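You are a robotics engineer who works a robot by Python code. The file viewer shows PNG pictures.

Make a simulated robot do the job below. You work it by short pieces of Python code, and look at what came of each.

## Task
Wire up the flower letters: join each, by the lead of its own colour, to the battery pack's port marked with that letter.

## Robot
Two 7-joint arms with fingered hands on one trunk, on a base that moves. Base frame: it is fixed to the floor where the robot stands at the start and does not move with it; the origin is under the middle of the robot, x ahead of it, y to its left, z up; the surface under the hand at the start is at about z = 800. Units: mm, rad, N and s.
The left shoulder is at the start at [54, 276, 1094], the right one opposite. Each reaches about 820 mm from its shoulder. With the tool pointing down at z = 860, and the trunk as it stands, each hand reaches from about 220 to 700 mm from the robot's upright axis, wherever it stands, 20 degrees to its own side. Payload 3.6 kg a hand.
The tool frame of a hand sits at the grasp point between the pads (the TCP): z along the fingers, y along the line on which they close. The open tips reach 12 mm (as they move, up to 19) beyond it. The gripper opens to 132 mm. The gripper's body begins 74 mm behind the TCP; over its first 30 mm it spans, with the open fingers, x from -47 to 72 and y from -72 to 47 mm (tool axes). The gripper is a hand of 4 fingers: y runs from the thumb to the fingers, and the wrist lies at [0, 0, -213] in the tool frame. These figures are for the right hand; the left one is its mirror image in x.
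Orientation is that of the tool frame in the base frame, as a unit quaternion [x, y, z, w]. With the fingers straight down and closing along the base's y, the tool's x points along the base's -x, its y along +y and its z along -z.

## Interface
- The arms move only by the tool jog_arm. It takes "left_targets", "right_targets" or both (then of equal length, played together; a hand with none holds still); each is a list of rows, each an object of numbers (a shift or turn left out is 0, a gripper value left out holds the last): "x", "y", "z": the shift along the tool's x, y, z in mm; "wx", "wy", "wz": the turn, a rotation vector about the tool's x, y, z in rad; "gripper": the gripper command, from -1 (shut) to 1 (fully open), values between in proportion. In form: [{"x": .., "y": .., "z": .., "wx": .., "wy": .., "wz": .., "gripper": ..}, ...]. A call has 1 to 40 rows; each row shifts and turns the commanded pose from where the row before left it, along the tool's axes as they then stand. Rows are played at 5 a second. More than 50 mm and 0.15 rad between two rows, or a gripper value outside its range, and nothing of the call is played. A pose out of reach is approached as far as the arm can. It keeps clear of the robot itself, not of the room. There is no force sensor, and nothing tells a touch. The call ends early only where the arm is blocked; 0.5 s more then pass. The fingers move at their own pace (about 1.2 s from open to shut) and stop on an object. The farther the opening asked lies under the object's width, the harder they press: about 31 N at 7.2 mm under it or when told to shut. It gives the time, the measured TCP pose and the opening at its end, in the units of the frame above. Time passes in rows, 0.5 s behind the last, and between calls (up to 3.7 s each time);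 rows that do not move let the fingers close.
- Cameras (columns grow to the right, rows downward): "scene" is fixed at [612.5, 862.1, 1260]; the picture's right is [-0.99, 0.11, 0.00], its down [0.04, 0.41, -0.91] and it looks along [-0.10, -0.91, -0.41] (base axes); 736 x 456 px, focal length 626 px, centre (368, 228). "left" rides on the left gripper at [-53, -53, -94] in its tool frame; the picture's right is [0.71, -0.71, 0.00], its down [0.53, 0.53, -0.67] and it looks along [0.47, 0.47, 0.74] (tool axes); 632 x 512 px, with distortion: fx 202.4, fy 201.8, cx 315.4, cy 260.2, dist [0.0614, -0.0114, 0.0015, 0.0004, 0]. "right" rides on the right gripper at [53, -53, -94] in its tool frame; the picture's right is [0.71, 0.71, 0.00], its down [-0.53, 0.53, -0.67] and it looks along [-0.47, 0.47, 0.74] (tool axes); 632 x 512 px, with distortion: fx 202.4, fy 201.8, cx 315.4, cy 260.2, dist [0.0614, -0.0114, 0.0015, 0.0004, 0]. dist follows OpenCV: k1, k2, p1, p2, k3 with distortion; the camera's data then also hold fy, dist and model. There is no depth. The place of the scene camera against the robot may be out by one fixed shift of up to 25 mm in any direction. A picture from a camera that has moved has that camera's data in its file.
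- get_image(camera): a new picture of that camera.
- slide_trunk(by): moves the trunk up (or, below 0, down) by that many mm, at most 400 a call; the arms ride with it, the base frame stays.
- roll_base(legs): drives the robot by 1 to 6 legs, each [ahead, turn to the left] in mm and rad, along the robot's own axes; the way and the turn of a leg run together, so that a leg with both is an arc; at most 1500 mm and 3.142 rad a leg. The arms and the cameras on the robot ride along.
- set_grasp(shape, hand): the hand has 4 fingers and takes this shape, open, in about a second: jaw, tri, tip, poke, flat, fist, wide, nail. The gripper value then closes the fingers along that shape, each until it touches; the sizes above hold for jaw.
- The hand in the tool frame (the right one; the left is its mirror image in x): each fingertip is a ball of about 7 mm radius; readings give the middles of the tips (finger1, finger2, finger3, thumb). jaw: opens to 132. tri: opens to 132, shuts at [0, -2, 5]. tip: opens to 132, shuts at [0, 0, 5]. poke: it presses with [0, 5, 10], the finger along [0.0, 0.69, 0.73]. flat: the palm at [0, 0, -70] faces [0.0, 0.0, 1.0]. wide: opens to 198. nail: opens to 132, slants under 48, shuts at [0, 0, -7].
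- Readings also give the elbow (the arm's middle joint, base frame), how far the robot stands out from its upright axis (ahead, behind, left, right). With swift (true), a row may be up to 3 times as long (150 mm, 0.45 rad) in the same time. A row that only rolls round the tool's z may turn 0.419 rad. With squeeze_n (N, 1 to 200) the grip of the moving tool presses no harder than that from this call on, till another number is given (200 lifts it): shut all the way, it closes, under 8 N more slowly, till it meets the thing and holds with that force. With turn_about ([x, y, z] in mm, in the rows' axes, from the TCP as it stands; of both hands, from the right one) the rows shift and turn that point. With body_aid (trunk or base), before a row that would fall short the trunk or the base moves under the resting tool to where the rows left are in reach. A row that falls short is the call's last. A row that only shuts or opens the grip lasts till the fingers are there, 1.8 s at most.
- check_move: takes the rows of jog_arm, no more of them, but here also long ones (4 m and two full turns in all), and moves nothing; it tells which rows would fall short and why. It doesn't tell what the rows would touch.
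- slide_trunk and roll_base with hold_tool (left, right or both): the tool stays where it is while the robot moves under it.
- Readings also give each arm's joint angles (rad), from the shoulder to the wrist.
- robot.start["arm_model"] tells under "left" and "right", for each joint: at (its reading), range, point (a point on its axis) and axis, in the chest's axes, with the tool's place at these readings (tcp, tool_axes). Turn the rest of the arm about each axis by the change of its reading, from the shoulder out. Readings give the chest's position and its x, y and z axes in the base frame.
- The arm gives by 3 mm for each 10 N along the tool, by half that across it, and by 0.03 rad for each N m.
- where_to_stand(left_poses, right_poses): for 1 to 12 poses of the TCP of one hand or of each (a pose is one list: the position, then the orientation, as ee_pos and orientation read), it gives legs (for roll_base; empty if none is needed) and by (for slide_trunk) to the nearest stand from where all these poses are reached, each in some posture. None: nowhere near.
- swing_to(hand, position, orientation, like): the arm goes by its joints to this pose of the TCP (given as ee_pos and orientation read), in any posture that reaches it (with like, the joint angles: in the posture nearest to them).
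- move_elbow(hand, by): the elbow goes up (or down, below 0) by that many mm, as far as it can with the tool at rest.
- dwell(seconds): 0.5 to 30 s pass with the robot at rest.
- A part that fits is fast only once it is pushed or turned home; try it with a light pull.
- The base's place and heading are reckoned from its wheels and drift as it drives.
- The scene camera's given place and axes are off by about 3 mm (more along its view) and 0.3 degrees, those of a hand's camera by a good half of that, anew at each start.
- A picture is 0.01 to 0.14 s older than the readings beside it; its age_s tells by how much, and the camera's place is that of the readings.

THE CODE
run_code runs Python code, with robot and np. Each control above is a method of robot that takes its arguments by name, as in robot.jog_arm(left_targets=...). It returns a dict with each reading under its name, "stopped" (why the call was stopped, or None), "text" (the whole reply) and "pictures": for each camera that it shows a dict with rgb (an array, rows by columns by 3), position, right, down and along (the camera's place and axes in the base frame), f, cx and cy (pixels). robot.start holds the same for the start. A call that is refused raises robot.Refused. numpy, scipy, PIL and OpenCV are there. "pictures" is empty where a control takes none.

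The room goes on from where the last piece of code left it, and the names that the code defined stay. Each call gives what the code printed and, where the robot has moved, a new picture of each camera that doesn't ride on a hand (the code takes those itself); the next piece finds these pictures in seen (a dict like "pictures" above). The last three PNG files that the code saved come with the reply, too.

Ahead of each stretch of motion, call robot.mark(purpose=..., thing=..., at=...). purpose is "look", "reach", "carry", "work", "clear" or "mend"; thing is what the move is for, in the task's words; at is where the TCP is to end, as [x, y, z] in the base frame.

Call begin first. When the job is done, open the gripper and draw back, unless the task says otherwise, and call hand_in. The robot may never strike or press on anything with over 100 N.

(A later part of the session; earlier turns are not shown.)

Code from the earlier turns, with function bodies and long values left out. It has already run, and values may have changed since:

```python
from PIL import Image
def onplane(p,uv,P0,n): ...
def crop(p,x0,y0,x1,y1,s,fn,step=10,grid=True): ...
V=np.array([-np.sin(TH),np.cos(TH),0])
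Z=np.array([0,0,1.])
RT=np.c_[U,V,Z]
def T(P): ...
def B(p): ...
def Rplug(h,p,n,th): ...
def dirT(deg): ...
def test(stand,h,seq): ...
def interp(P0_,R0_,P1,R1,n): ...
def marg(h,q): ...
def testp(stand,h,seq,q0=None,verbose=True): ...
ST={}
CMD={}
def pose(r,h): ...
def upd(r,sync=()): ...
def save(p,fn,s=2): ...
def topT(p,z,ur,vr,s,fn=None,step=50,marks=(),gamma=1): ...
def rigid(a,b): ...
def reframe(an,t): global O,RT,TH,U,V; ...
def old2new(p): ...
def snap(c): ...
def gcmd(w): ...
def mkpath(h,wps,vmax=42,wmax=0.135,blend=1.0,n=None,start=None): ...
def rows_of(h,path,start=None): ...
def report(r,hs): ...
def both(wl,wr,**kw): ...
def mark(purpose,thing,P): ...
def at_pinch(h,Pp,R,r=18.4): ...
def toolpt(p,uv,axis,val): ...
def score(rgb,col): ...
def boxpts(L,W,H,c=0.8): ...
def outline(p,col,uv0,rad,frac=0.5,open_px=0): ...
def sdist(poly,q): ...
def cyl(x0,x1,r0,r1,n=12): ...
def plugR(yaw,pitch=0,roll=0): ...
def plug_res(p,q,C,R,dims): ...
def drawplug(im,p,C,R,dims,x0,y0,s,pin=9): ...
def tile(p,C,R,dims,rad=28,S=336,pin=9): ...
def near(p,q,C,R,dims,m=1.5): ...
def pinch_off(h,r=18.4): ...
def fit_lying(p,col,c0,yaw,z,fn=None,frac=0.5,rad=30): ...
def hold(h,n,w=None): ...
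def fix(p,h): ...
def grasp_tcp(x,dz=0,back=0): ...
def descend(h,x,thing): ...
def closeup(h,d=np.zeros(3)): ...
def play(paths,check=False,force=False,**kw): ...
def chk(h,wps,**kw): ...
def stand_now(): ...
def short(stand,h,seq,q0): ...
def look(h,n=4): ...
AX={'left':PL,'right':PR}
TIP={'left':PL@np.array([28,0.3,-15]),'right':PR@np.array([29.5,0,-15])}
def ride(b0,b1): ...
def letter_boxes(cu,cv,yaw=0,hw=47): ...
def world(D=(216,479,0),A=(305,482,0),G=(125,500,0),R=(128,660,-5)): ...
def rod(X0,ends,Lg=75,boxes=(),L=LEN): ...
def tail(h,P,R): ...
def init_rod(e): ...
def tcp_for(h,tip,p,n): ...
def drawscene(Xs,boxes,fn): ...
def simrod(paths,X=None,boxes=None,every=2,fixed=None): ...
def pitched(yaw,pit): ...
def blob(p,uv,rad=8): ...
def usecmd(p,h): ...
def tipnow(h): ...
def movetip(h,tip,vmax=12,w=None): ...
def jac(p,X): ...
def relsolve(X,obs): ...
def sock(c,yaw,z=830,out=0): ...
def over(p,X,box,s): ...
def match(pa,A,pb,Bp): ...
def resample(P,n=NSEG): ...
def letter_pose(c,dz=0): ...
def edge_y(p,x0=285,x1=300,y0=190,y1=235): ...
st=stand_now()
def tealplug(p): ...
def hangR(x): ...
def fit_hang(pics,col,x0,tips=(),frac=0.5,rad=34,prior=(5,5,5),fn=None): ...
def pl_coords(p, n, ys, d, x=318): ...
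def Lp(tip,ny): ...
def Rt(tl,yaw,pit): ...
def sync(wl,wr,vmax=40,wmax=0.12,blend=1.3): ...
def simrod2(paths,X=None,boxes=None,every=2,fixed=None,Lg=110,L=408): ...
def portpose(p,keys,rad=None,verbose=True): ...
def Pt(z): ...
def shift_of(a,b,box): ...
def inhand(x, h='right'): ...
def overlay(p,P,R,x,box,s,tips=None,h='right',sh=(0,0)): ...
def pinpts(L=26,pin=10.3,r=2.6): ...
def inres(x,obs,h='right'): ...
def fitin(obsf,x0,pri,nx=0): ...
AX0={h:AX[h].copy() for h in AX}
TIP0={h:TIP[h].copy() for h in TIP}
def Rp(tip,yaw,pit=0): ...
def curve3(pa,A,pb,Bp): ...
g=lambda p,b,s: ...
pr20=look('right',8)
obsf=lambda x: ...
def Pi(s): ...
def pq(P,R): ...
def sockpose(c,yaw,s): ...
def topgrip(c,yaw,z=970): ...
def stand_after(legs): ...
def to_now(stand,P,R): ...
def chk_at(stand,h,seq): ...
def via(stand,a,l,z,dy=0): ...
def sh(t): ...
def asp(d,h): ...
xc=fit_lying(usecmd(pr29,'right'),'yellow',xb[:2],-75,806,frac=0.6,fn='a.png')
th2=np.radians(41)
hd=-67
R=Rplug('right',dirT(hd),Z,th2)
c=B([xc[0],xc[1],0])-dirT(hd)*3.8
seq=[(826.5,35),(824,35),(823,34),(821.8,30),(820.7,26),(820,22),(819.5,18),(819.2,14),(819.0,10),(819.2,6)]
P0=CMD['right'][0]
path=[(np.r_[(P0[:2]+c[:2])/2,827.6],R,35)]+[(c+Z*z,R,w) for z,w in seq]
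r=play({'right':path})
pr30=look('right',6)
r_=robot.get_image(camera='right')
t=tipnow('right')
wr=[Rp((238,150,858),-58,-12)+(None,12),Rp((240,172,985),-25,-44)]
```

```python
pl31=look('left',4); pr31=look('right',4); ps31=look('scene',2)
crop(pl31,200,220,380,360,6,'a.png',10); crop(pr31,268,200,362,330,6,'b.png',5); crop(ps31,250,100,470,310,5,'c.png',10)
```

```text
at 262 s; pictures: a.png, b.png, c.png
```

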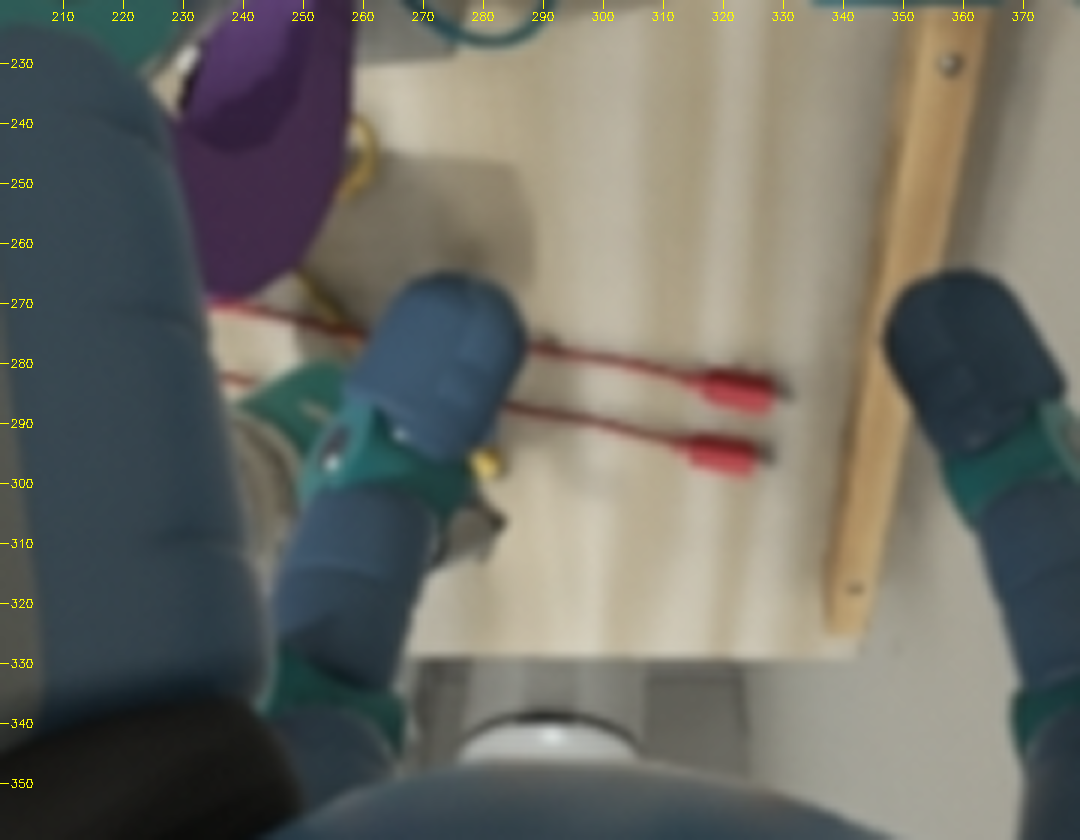

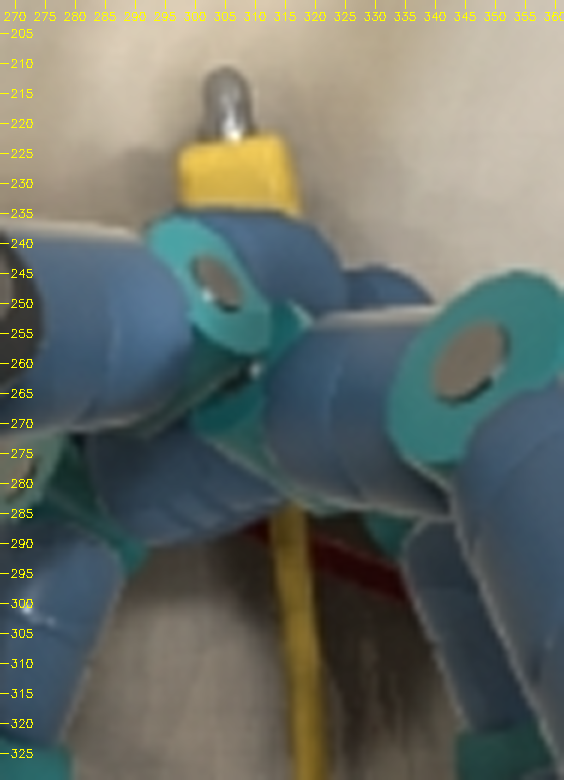

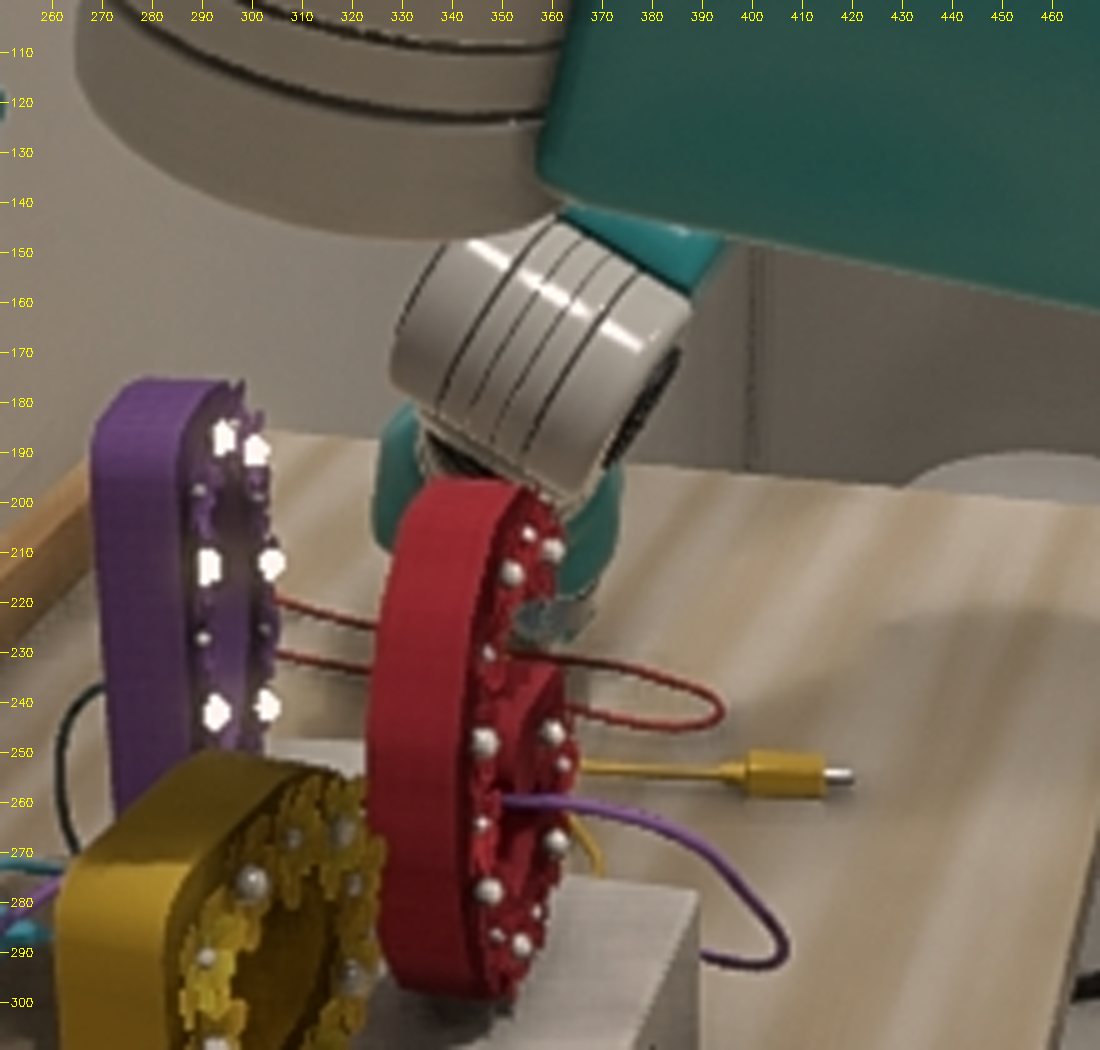

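```python
for wr in ([Rp((246,150,850),-46,-2)+(None,12),Rp((250,160,910),-15,-22),Rp((240,180,990),0,-44)],[Rp((246,145,850),-40,0)+(None,12),Rp((250,150,910),-5,-20),Rp((240,175,990),8,-44)]):
    c=chk('right',wr,vmax=20,wmax=0.13); print(c)
    if 'every' in c: break
else: raise RuntimeError
mark('carry','yellow lead',wr[-1][0])
r=play({'right':mkpath('right',wr,vmax=20,wmax=0.13)}); report(r,['right']); print(r['right_fingertips'])
pl31=look('left',4); pr31=look('right',4); ps31=look('scene',2)
crop(pl31,200,220,380,360,6,'a.png',10); crop(pr31,268,200,362,330,6,'b.png',5); crop(ps31,250,100,470,310,5,'c.png',10)
```

```text
every row is in reach
right tcp [210.8 180.5 980.7] err [2.4 0.5 0.4] rot [3. 0. 3.] gap 6.3 q [ 2.12  0.19 -2.3   2.13  0.28 -1.98 -1.16] el [  37.   71. 1206.]
right tcp [210.8 180.5 980.7] err [2.4 0.5 0.4] rot [3. 0. 3.] gap 6.3 q [ 2.12  0.19 -2.3   2.13  0.28 -1.98 -1.16] el [  37.   71. 1206.]
[[10.7, 0.1, 5.1], [-0.4, 13.9, 7.6], [-13.9, 0.0, 5.0], [0.4, -10.1, 5.0]]
at 266 s; pictures: scene, a.png, b.png, c.png
```

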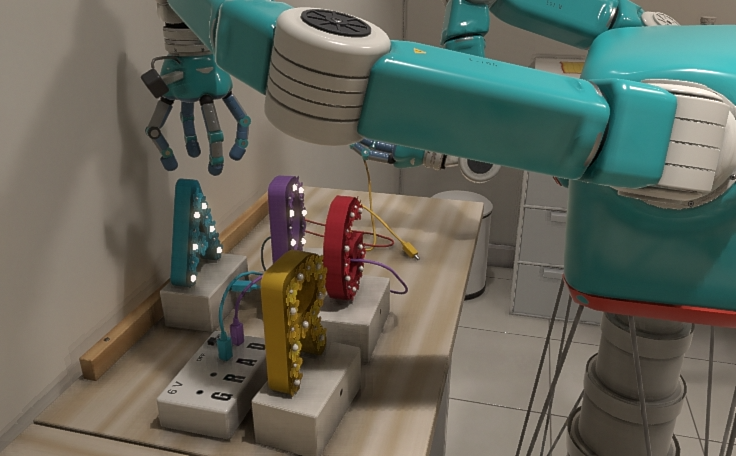

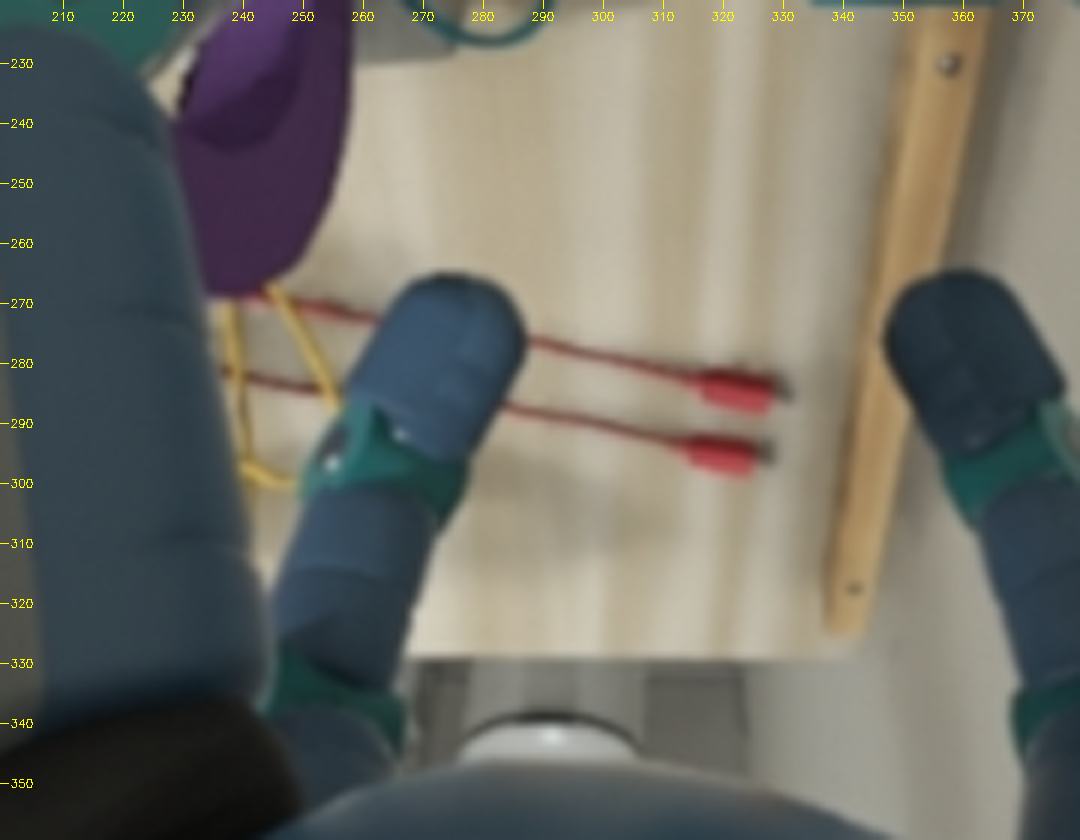

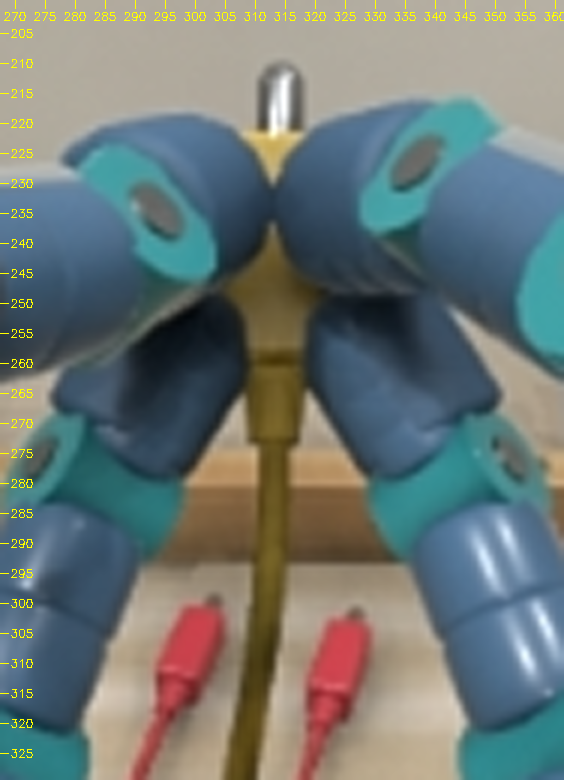

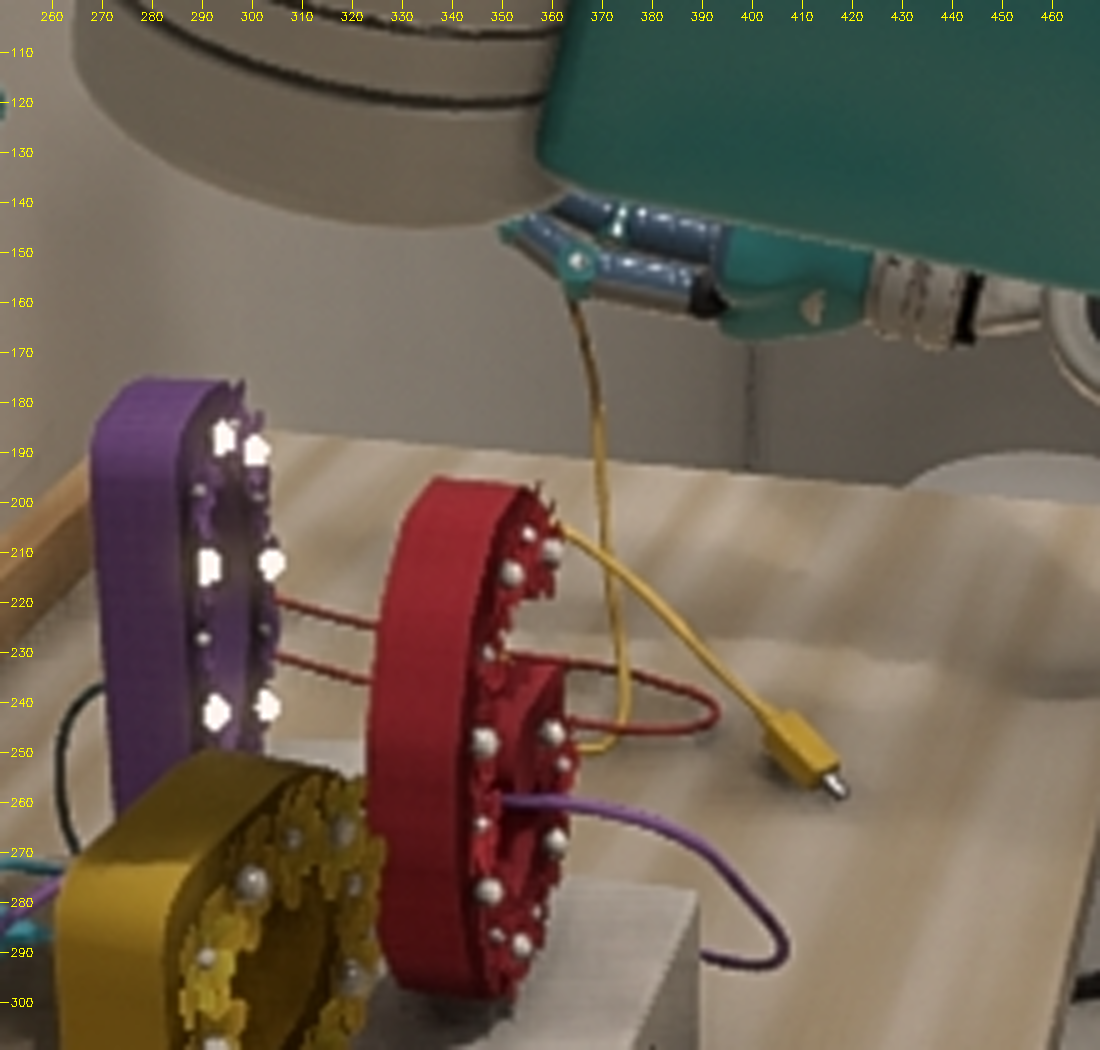

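```python
wr=[Rp((225,215,1120),12,-42),Rp((200,240,1240),18,-42)]
mark('carry','yellow lead',wr[-1][0])
r=play({'right':mkpath('right',wr,vmax=24,wmax=0.1)}); report(r,['right'])
```

```text
right tcp [ 170.4  231.  1230.1] err [ 0.8  0.9 -1.3] rot [-5.  2.  0.] gap 6.1 q [ 2.66  0.8  -1.99  2.33  0.35 -1.29 -1.53] el [-100.  -56. 1372.]
right tcp [ 170.4  231.  1230.1] err [ 0.8  0.9 -1.3] rot [-5.  2.  0.] gap 6.1 q [ 2.66  0.8  -1.99  2.33  0.35 -1.29 -1.53] el [-100.  -56. 1372.]
at 269 s; pictures: scene
```

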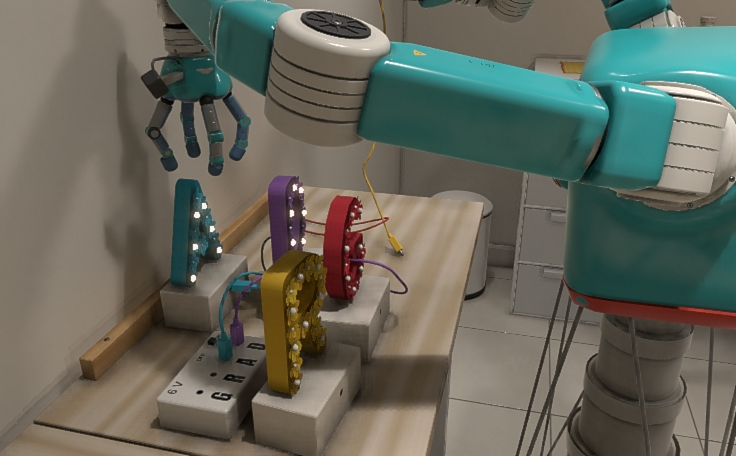

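```python
pl32=look('left',2); ps32=look('scene',2)
crop(pl32,200,220,380,360,6,'a.png',10); crop(ps32,250,100,470,310,5,'c.png',10)
```

```text
at 269 s; pictures: a.png, c.png
```

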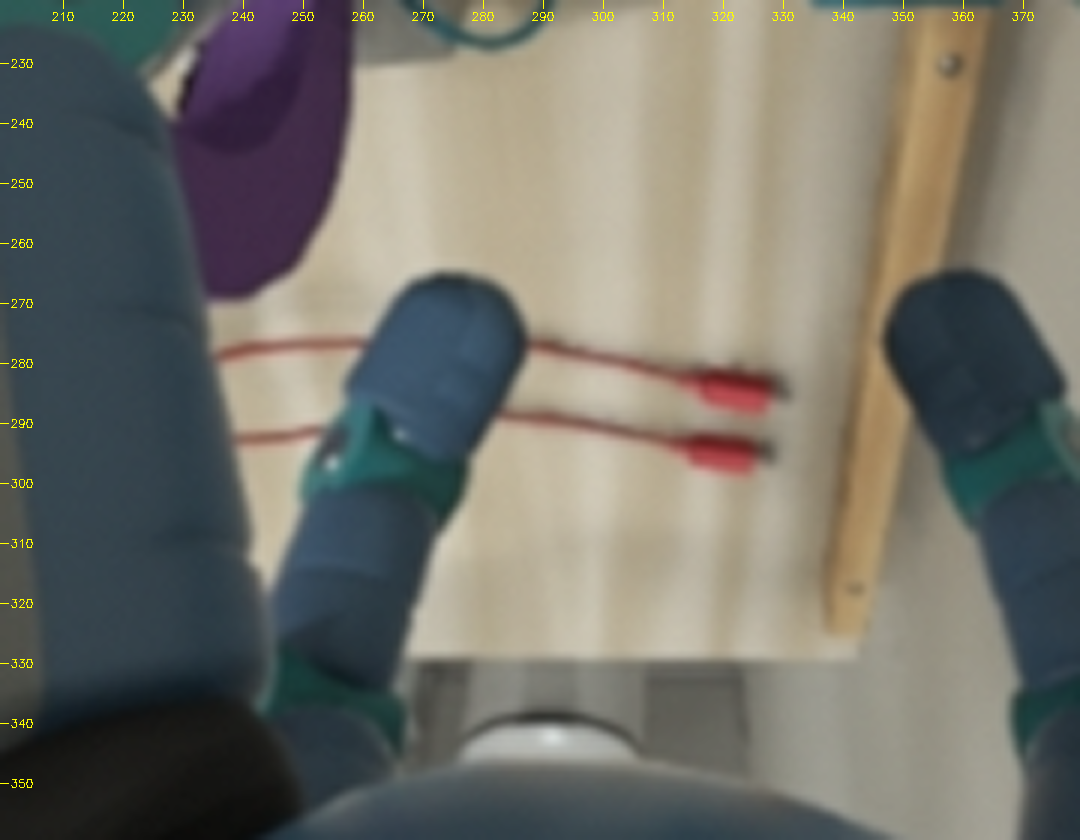

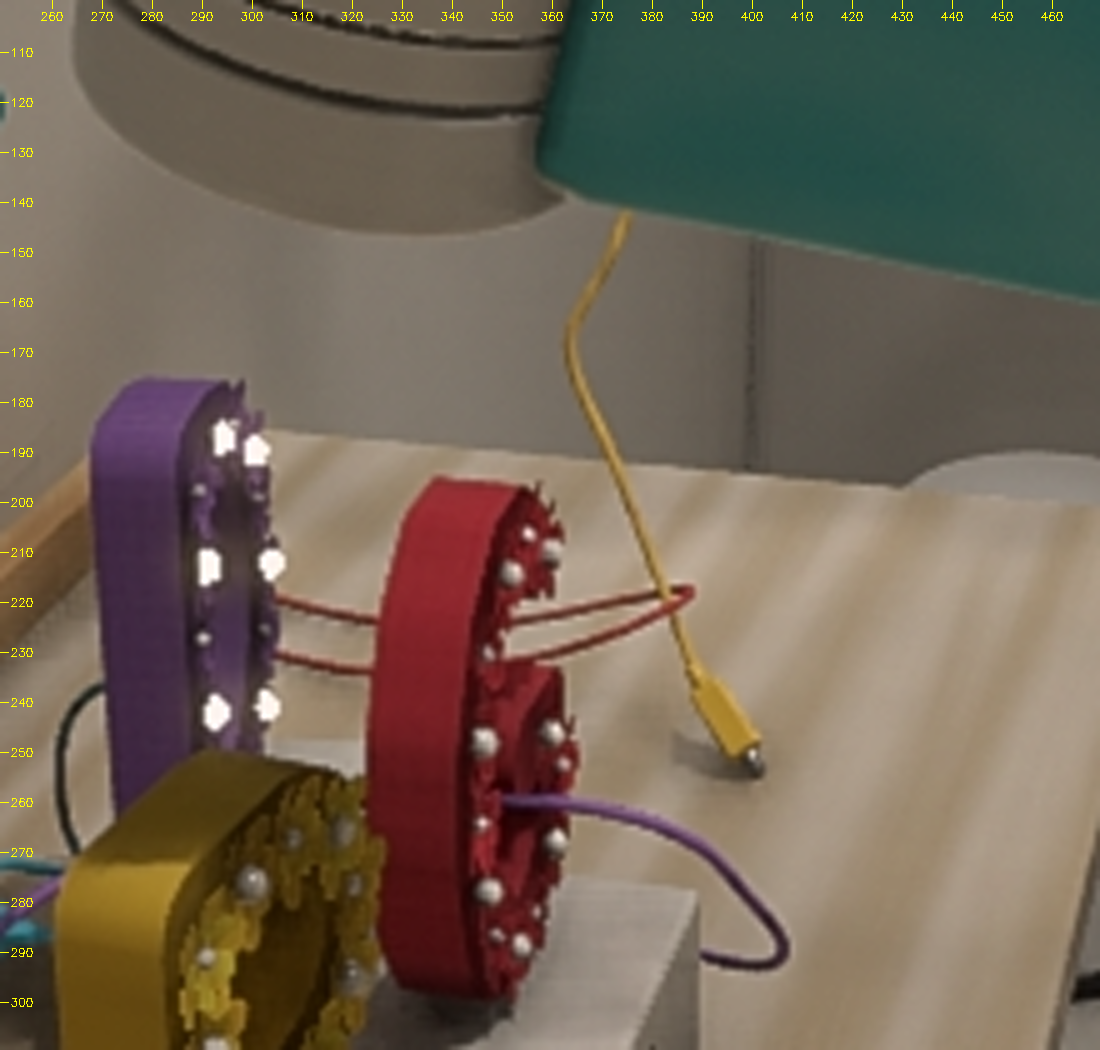

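```python
wr=[Rt((205,212,1240),18,-42),Rt((205,216,1315),20,-42)]
mark('carry','yellow lead',wr[-1][0])
r=play({'right':mkpath('right',wr,vmax=13,wmax=0.1,blend=1.5)}); report(r,['right'])
```

```text
right tcp [ 205.3  216.3 1336. ] err [-0.4  0.1  0.2] rot [-0.  0.  2.] gap 6.1 q [ 2.67  0.98 -1.89  2.08  0.48 -0.91 -1.83] el [-123. -105. 1364.]
right tcp [ 205.3  216.3 1336. ] err [-0.4  0.1  0.2] rot [-0.  0.  2.] gap 6.1 q [ 2.67  0.98 -1.89  2.08  0.48 -0.91 -1.83] el [-123. -105. 1364.]
at 272 s; pictures: scene
```

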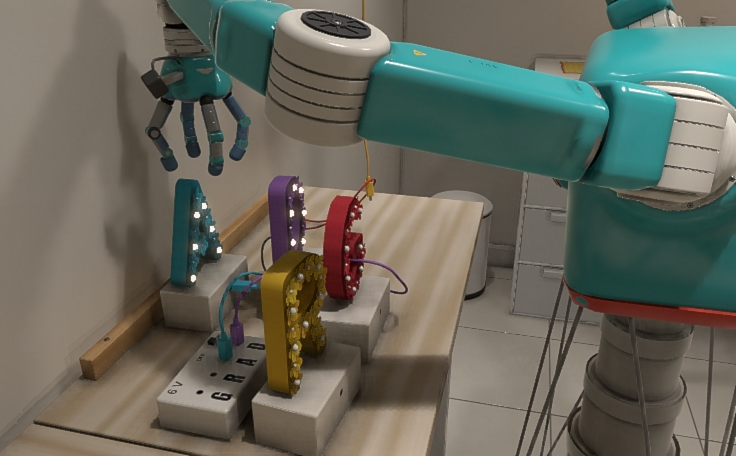

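```python
pl33=look('left',2); ps33=look('scene',2)
crop(pl33,200,220,380,360,6,'a.png',10); crop(ps33,250,100,470,310,5,'c.png',10)
```

```text
at 272 s; pictures: a.png, c.png
```

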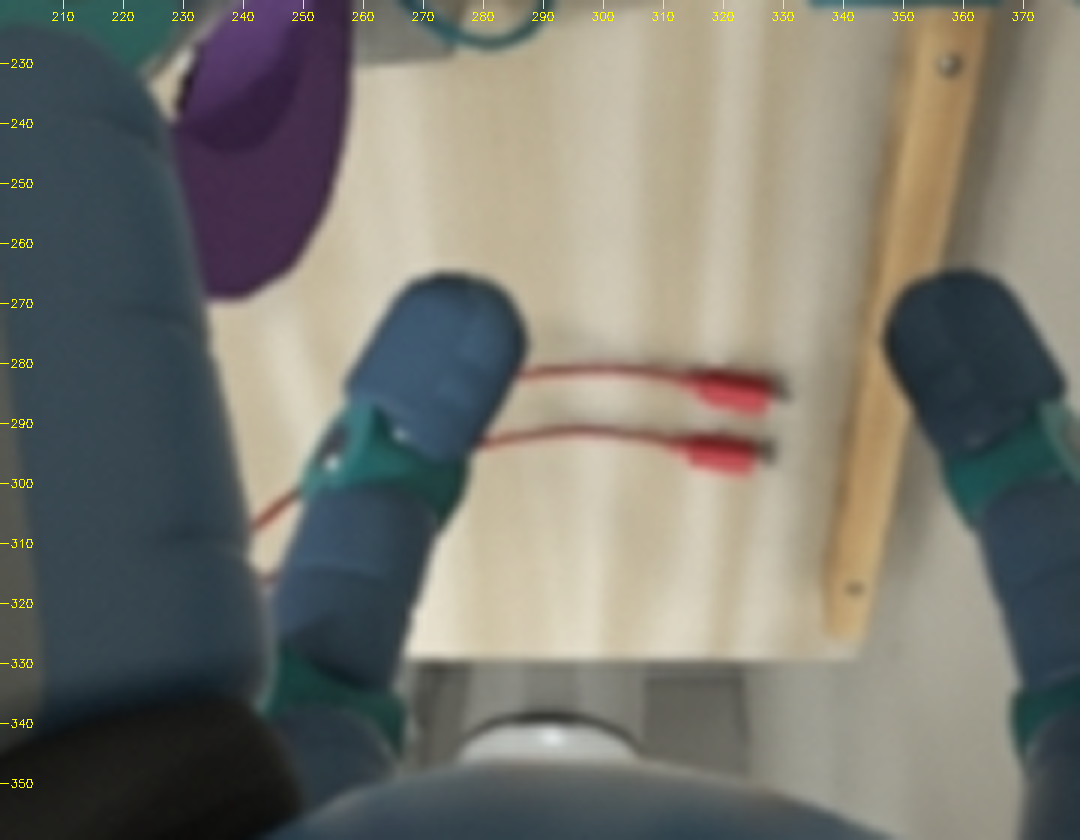

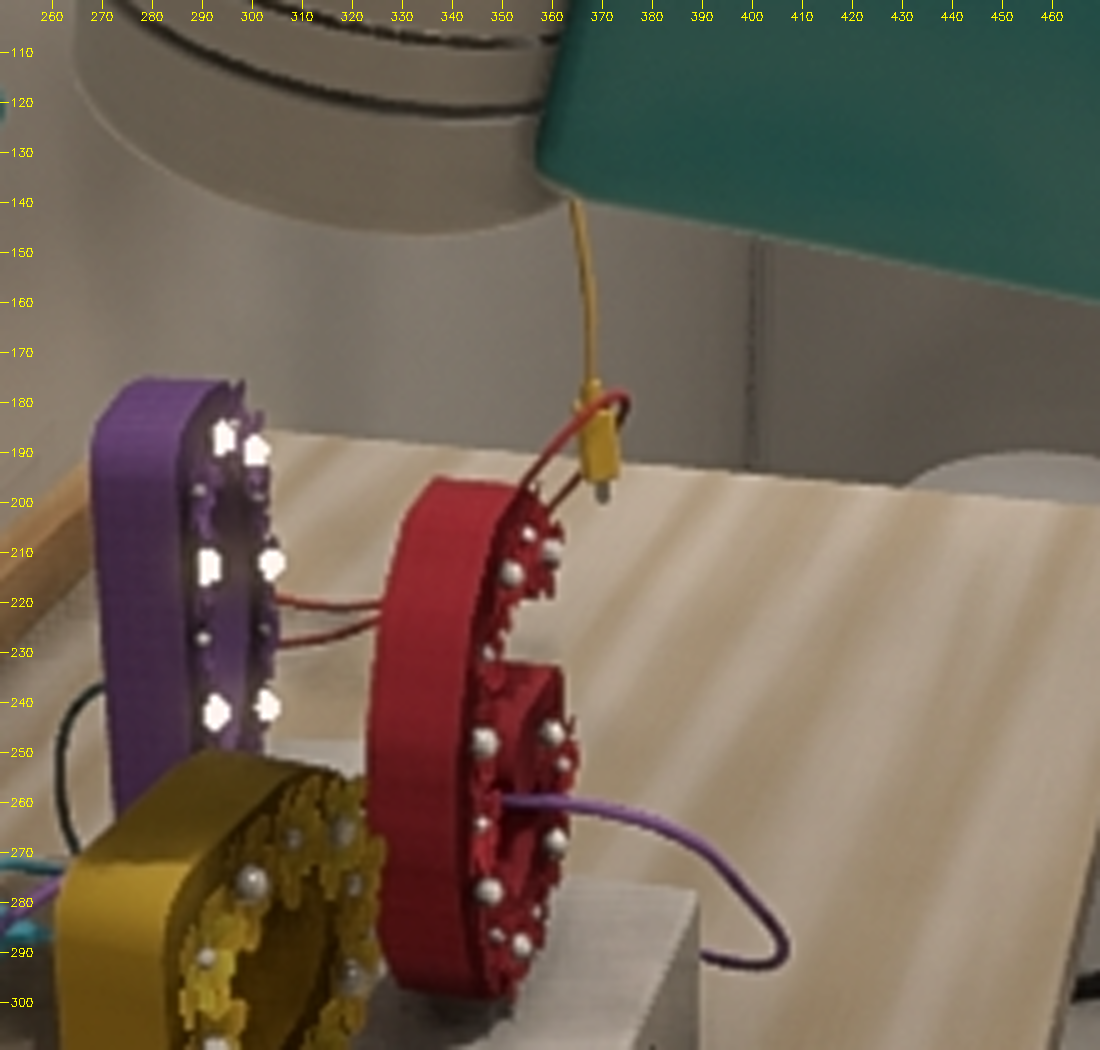

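```python
p_,n_=pitched(-28,-42)
hang=np.array([205,216,1315.])-22*(dirT(20)@RT)+np.array([22,-18,-12])
wr=[Rt(hang+22*(dirT(-28)@RT),-28,-42)]
print(chk('right',wr))
mark('mend','red lead caught on the yellow plug',wr[-1][0])
r=play({'right':mkpath('right',wr,vmax=20,wmax=0.14,blend=0.8)}); report(r,['right'])
```

```text
every row is in reach
right tcp [ 228.2  179.4 1324. ] err [ 1.8 -0.4  0.2] rot [-0.  6. -3.] gap 6.1 q [ 2.67  0.52 -1.88  1.69  0.97 -1.68 -2.01] el [ -89.   31. 1368.]
right tcp [ 228.2  179.4 1324. ] err [ 1.8 -0.4  0.2] rot [-0.  6. -3.] gap 6.1 q [ 2.67  0.52 -1.88  1.69  0.97 -1.68 -2.01] el [ -89.   31. 1368.]
at 274 s; pictures: scene
```

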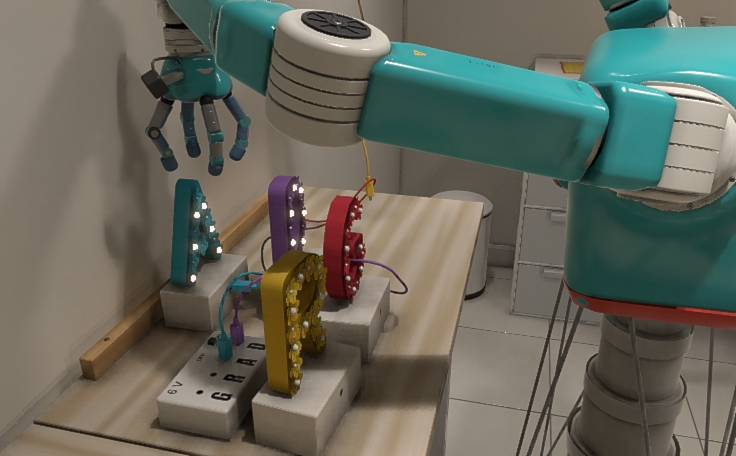

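```python
pl34=look('left',2); ps34=look('scene',2)
crop(pl34,200,220,380,360,6,'a.png',10); crop(ps34,280,120,420,280,7,'c.png',10)
```

```text
at 274 s; pictures: a.png, c.png
```

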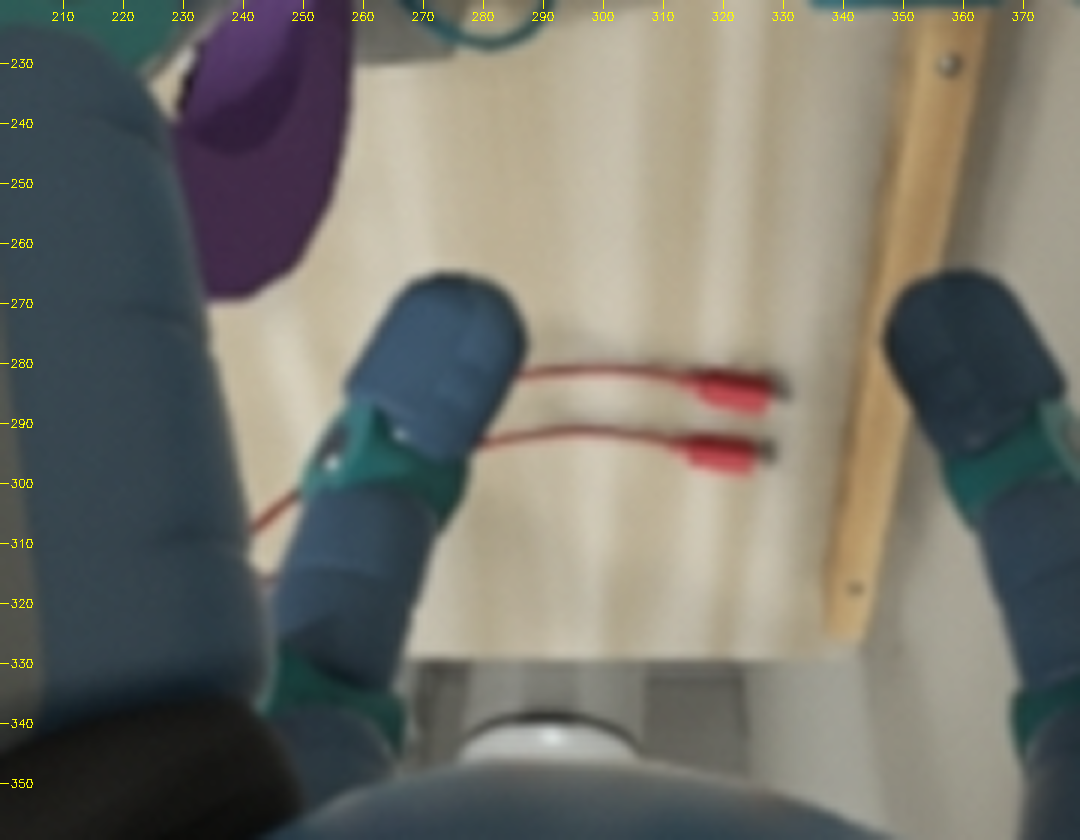

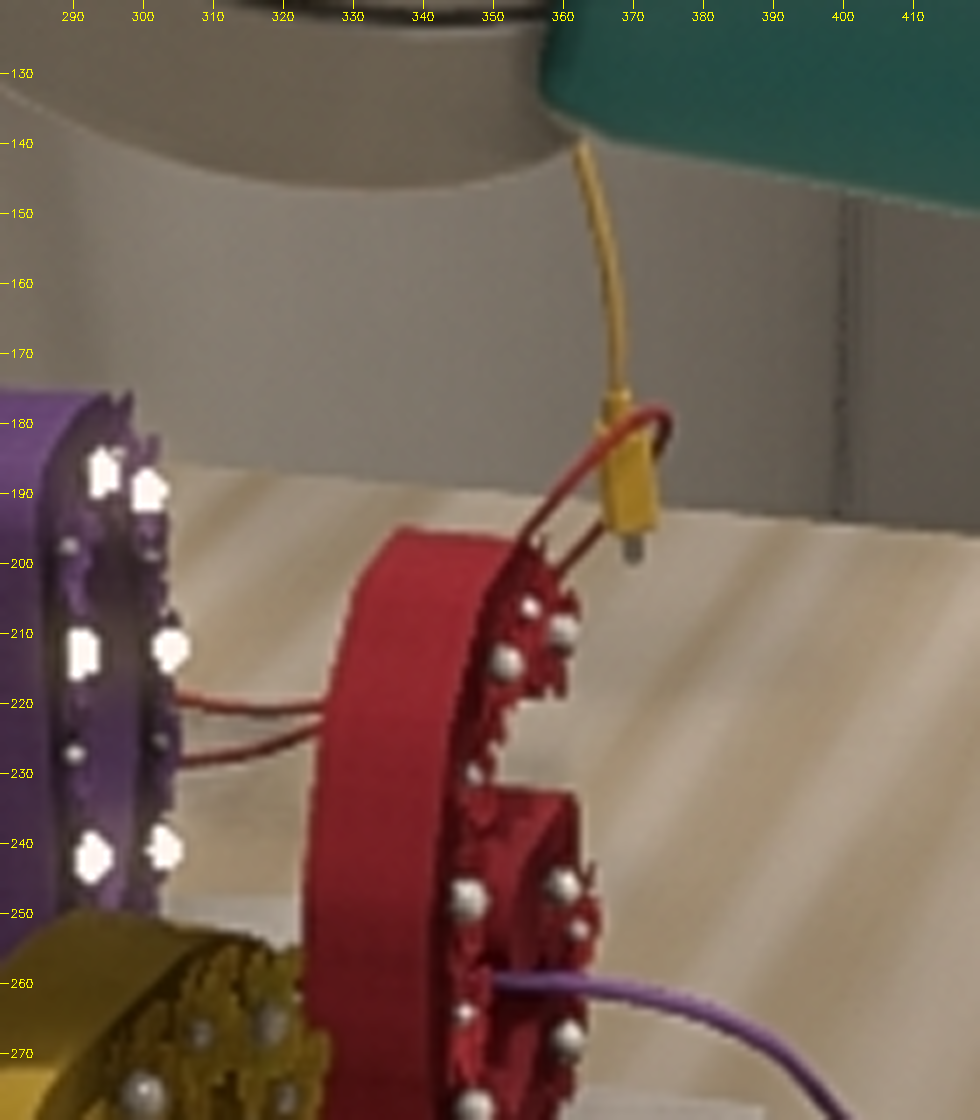

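```python
for v in (195,215,235): print(T(onplane(ps34,np.array([370,199.5]),B([0,v,0]),V)).round(1))
tipY=T(onplane(ps34,np.array([370,199.5]),B([0,215,0]),V))
nd=dirT(92); P1,R1=tcp_for('left',tipY+65*(nd@RT)+[0,0,40],-Z,nd); P0,R0=CMD['left']
wl=[(B([240,385,1050]),interp(P0,R0,P1,R1,2)[0][1],54),(P1,R1,50)]
qL=np.array(ST['r']['left_joint angles']); testp(st,'left',[(str(i),T(w[0]),w[1]) for i,w in enumerate(wl)],qL)
mark('reach','yellow lead, free plug',P1)
r=play({'left':mkpath('left',wl,vmax=32,blend=1.3)}); report(r,['left'])
```

```text
[182.3 195.  863.2]
[177.1 215.  871.3]
[172.  235.  879.4]
left 0        ep    0/   0 m 0.59@6 q [ 1.87  1.05 -1.38  1.59 -1.06  1.42  1.87] el [  77.  683. 1214.] wr [ 238.  445. 1254.]
left 1        ep    0/   0 m 0.54@4 q [ 1.7   1.01 -1.48  1.97 -1.28  0.82  2.17] el [  93.  686. 1166.] wr [ 171.  411. 1119.]
left tcp [174.2 295.1 941.4] err [-0.4  0.1  0.5] rot [ 2.  1. -0.] gap 45.8 q [ 1.35  0.91 -1.01  1.96 -1.49  1.16  2.23] el [  96.  686. 1076.]
left tcp [174.2 295.1 941.4] err [-0.4  0.1  0.5] rot [ 2.  1. -0.] gap 45.8 q [ 1.35  0.91 -1.01  1.96 -1.49  1.16  2.23] el [  96.  686. 1076.]
at 277 s; pictures: scene
```

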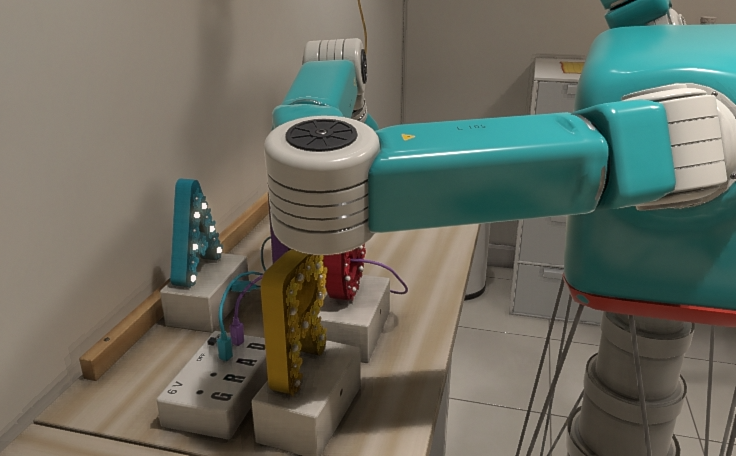

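```python
pl35=look('left',6); ps35=look('scene',2)
save(pl35,'a.png'); crop(pl35,270,170,390,290,8,'b.png',10); crop(ps35,280,0,460,280,4,'c.png',10)
```

```text
at 277 s; pictures: a.png, b.png, c.png
```

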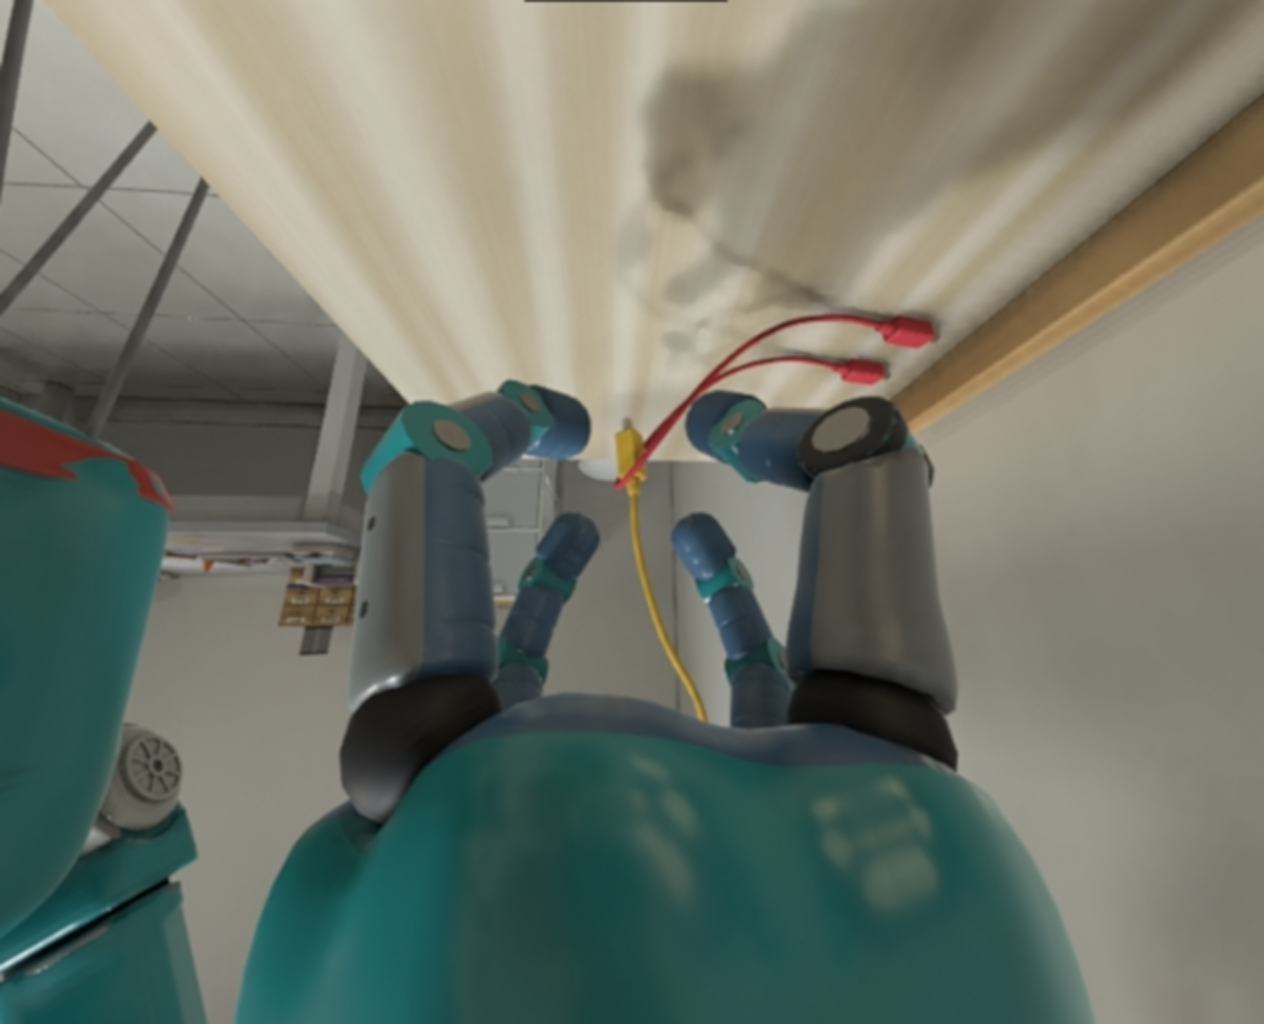

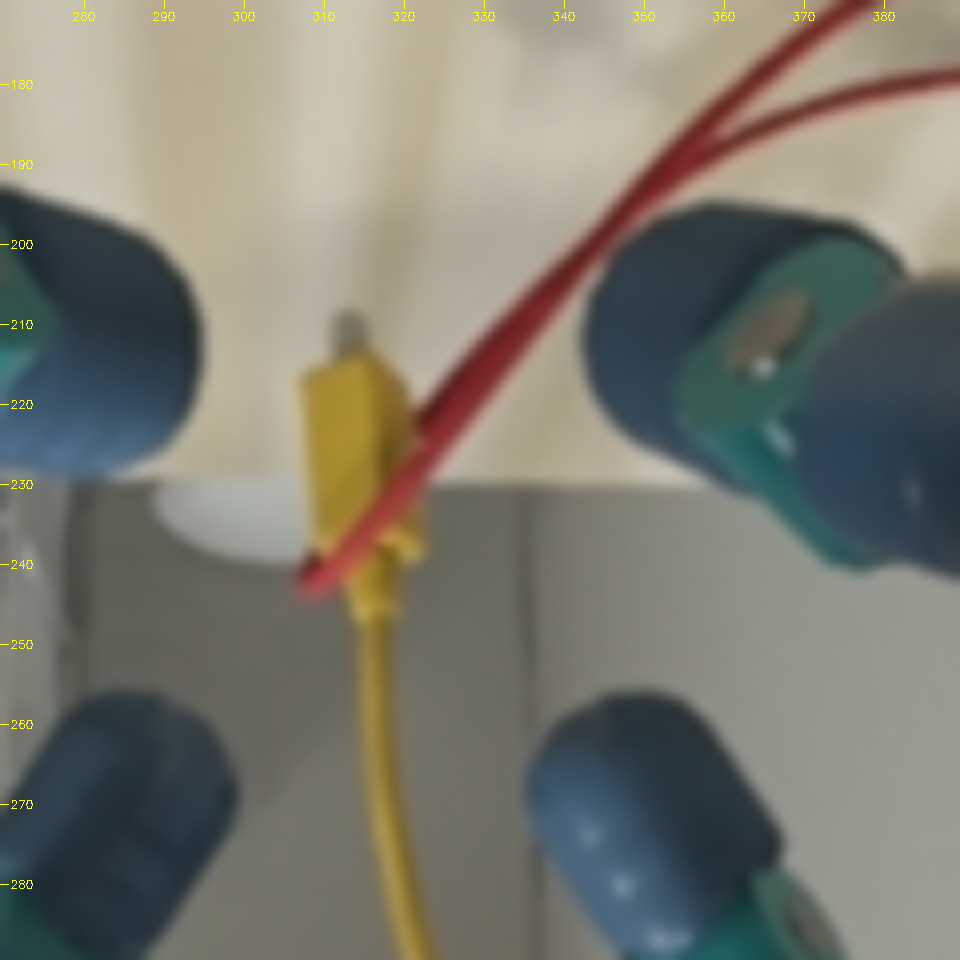

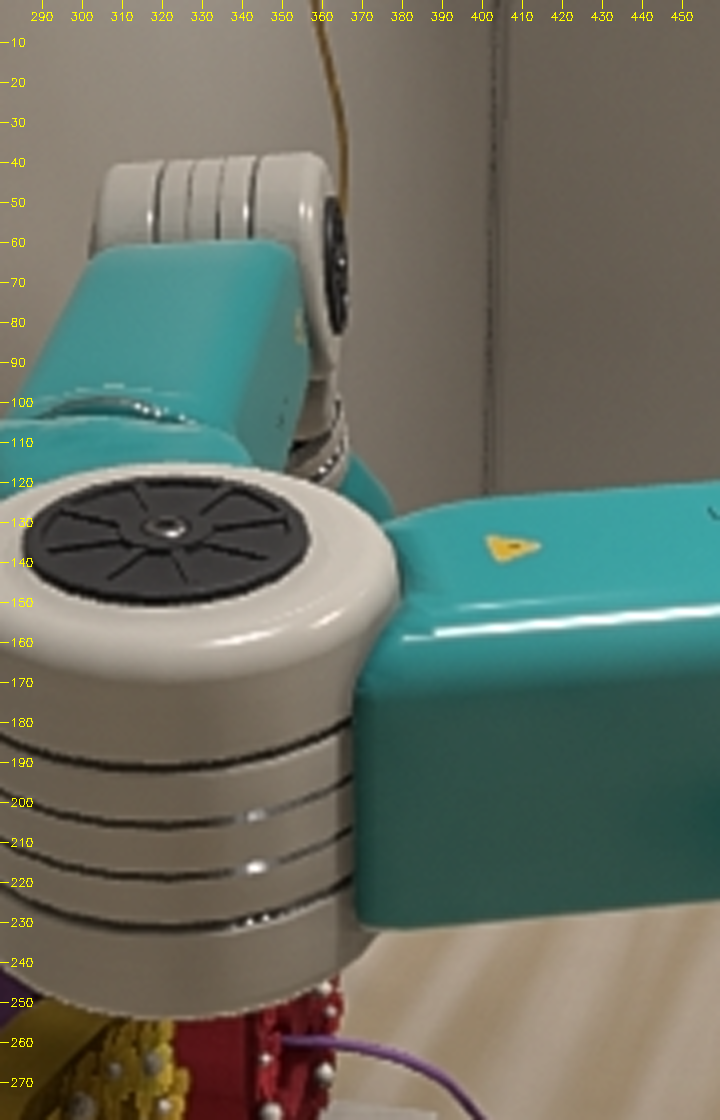

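```python
print(AX0,TIP0,AX,TIP)
print(ST['r']['text'])
sc=look('scene'); lc=look('left'); rc=look('right')
save(sc,'s.png');save(lc,'l.png');save(rc,'r.png')
```

```text
{'left': array([[-0.4, -0.7, -0.6],
       [-0.4,  0.7, -0.6],
       [ 0.8,  0. , -0.5]]), 'right': array([[ 0.4, -0.7,  0.6],
       [-0.4, -0.7, -0.6],
       [ 0.8,  0. , -0.5]])} {'left': array([-2.7, -2.3, 33. ]), 'right': array([ 2.5, -2.5, 32.9])} {'left': array([[-0.4, -0.7, -0.6],
       [-0.4,  0.7, -0.6],
       [ 0.8,  0. , -0.5]]), 'right': array([[ 0.4, -0.7,  0.6],
       [-0.4, -0.7, -0.6],
       [ 0.8,  0. , -0.5]])} {'left': array([-2.7, -2.3, 33. ]), 'right': array([ 2.5, -2.5, 32.9])}
time: 277.2
left_ee_pos: [507.1, -32.3, 941.4]
left_orientation: [0.811, -0.512, 0.062, 0.276]
left_finger_gap: 45.8
left_shape: jaw
left_fingertips: [[-28.2, 0.2, 4.4], [-0.5, 26.7, 3.8], [27.8, -0.3, 4.3], [0.1, -28.6, 4.7]]
left_joint angles: [1.349, 0.913, -1.012, 1.957, -1.492, 1.161, 2.229]
left_elbow: [577.9, 360.1, 1075.6]
right_ee_pos: [514.8, -159.5, 1324.4]
right_orientation: [0.441, -0.478, 0.759, 0.03]
right_finger_gap: 6.1
right_shape: jaw
right_fingertips: [[10.7, 0.1, 5.1], [0.2, 13.8, 7.2], [-13.9, 0.0, 5.0], [0.4, -10.1, 5.0]]
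right_joint angles: [2.669, 0.52, -1.881, 1.695, 0.967, -1.684, -2.002]
right_elbow: [167.5, -180.9, 1371.9]
left joints allow a turn about the tool's z of: [5.236, -0.698]
trunk travel left (down, up): [-349.0, 327.0]
robot x, y, heading: [92.9, 119.5, -0.49]
stands out: [526.0, 261.0, 509.0, 334.0]
chest position: [102.9, 113.4, 1073.7]
chest axes: [[0.8816, -0.4677, -0.0628], [0.4686, 0.8834, -0.0001], [0.0556, -0.0294, 0.998]]
at 277 s; pictures: s.png, l.png, r.png
```

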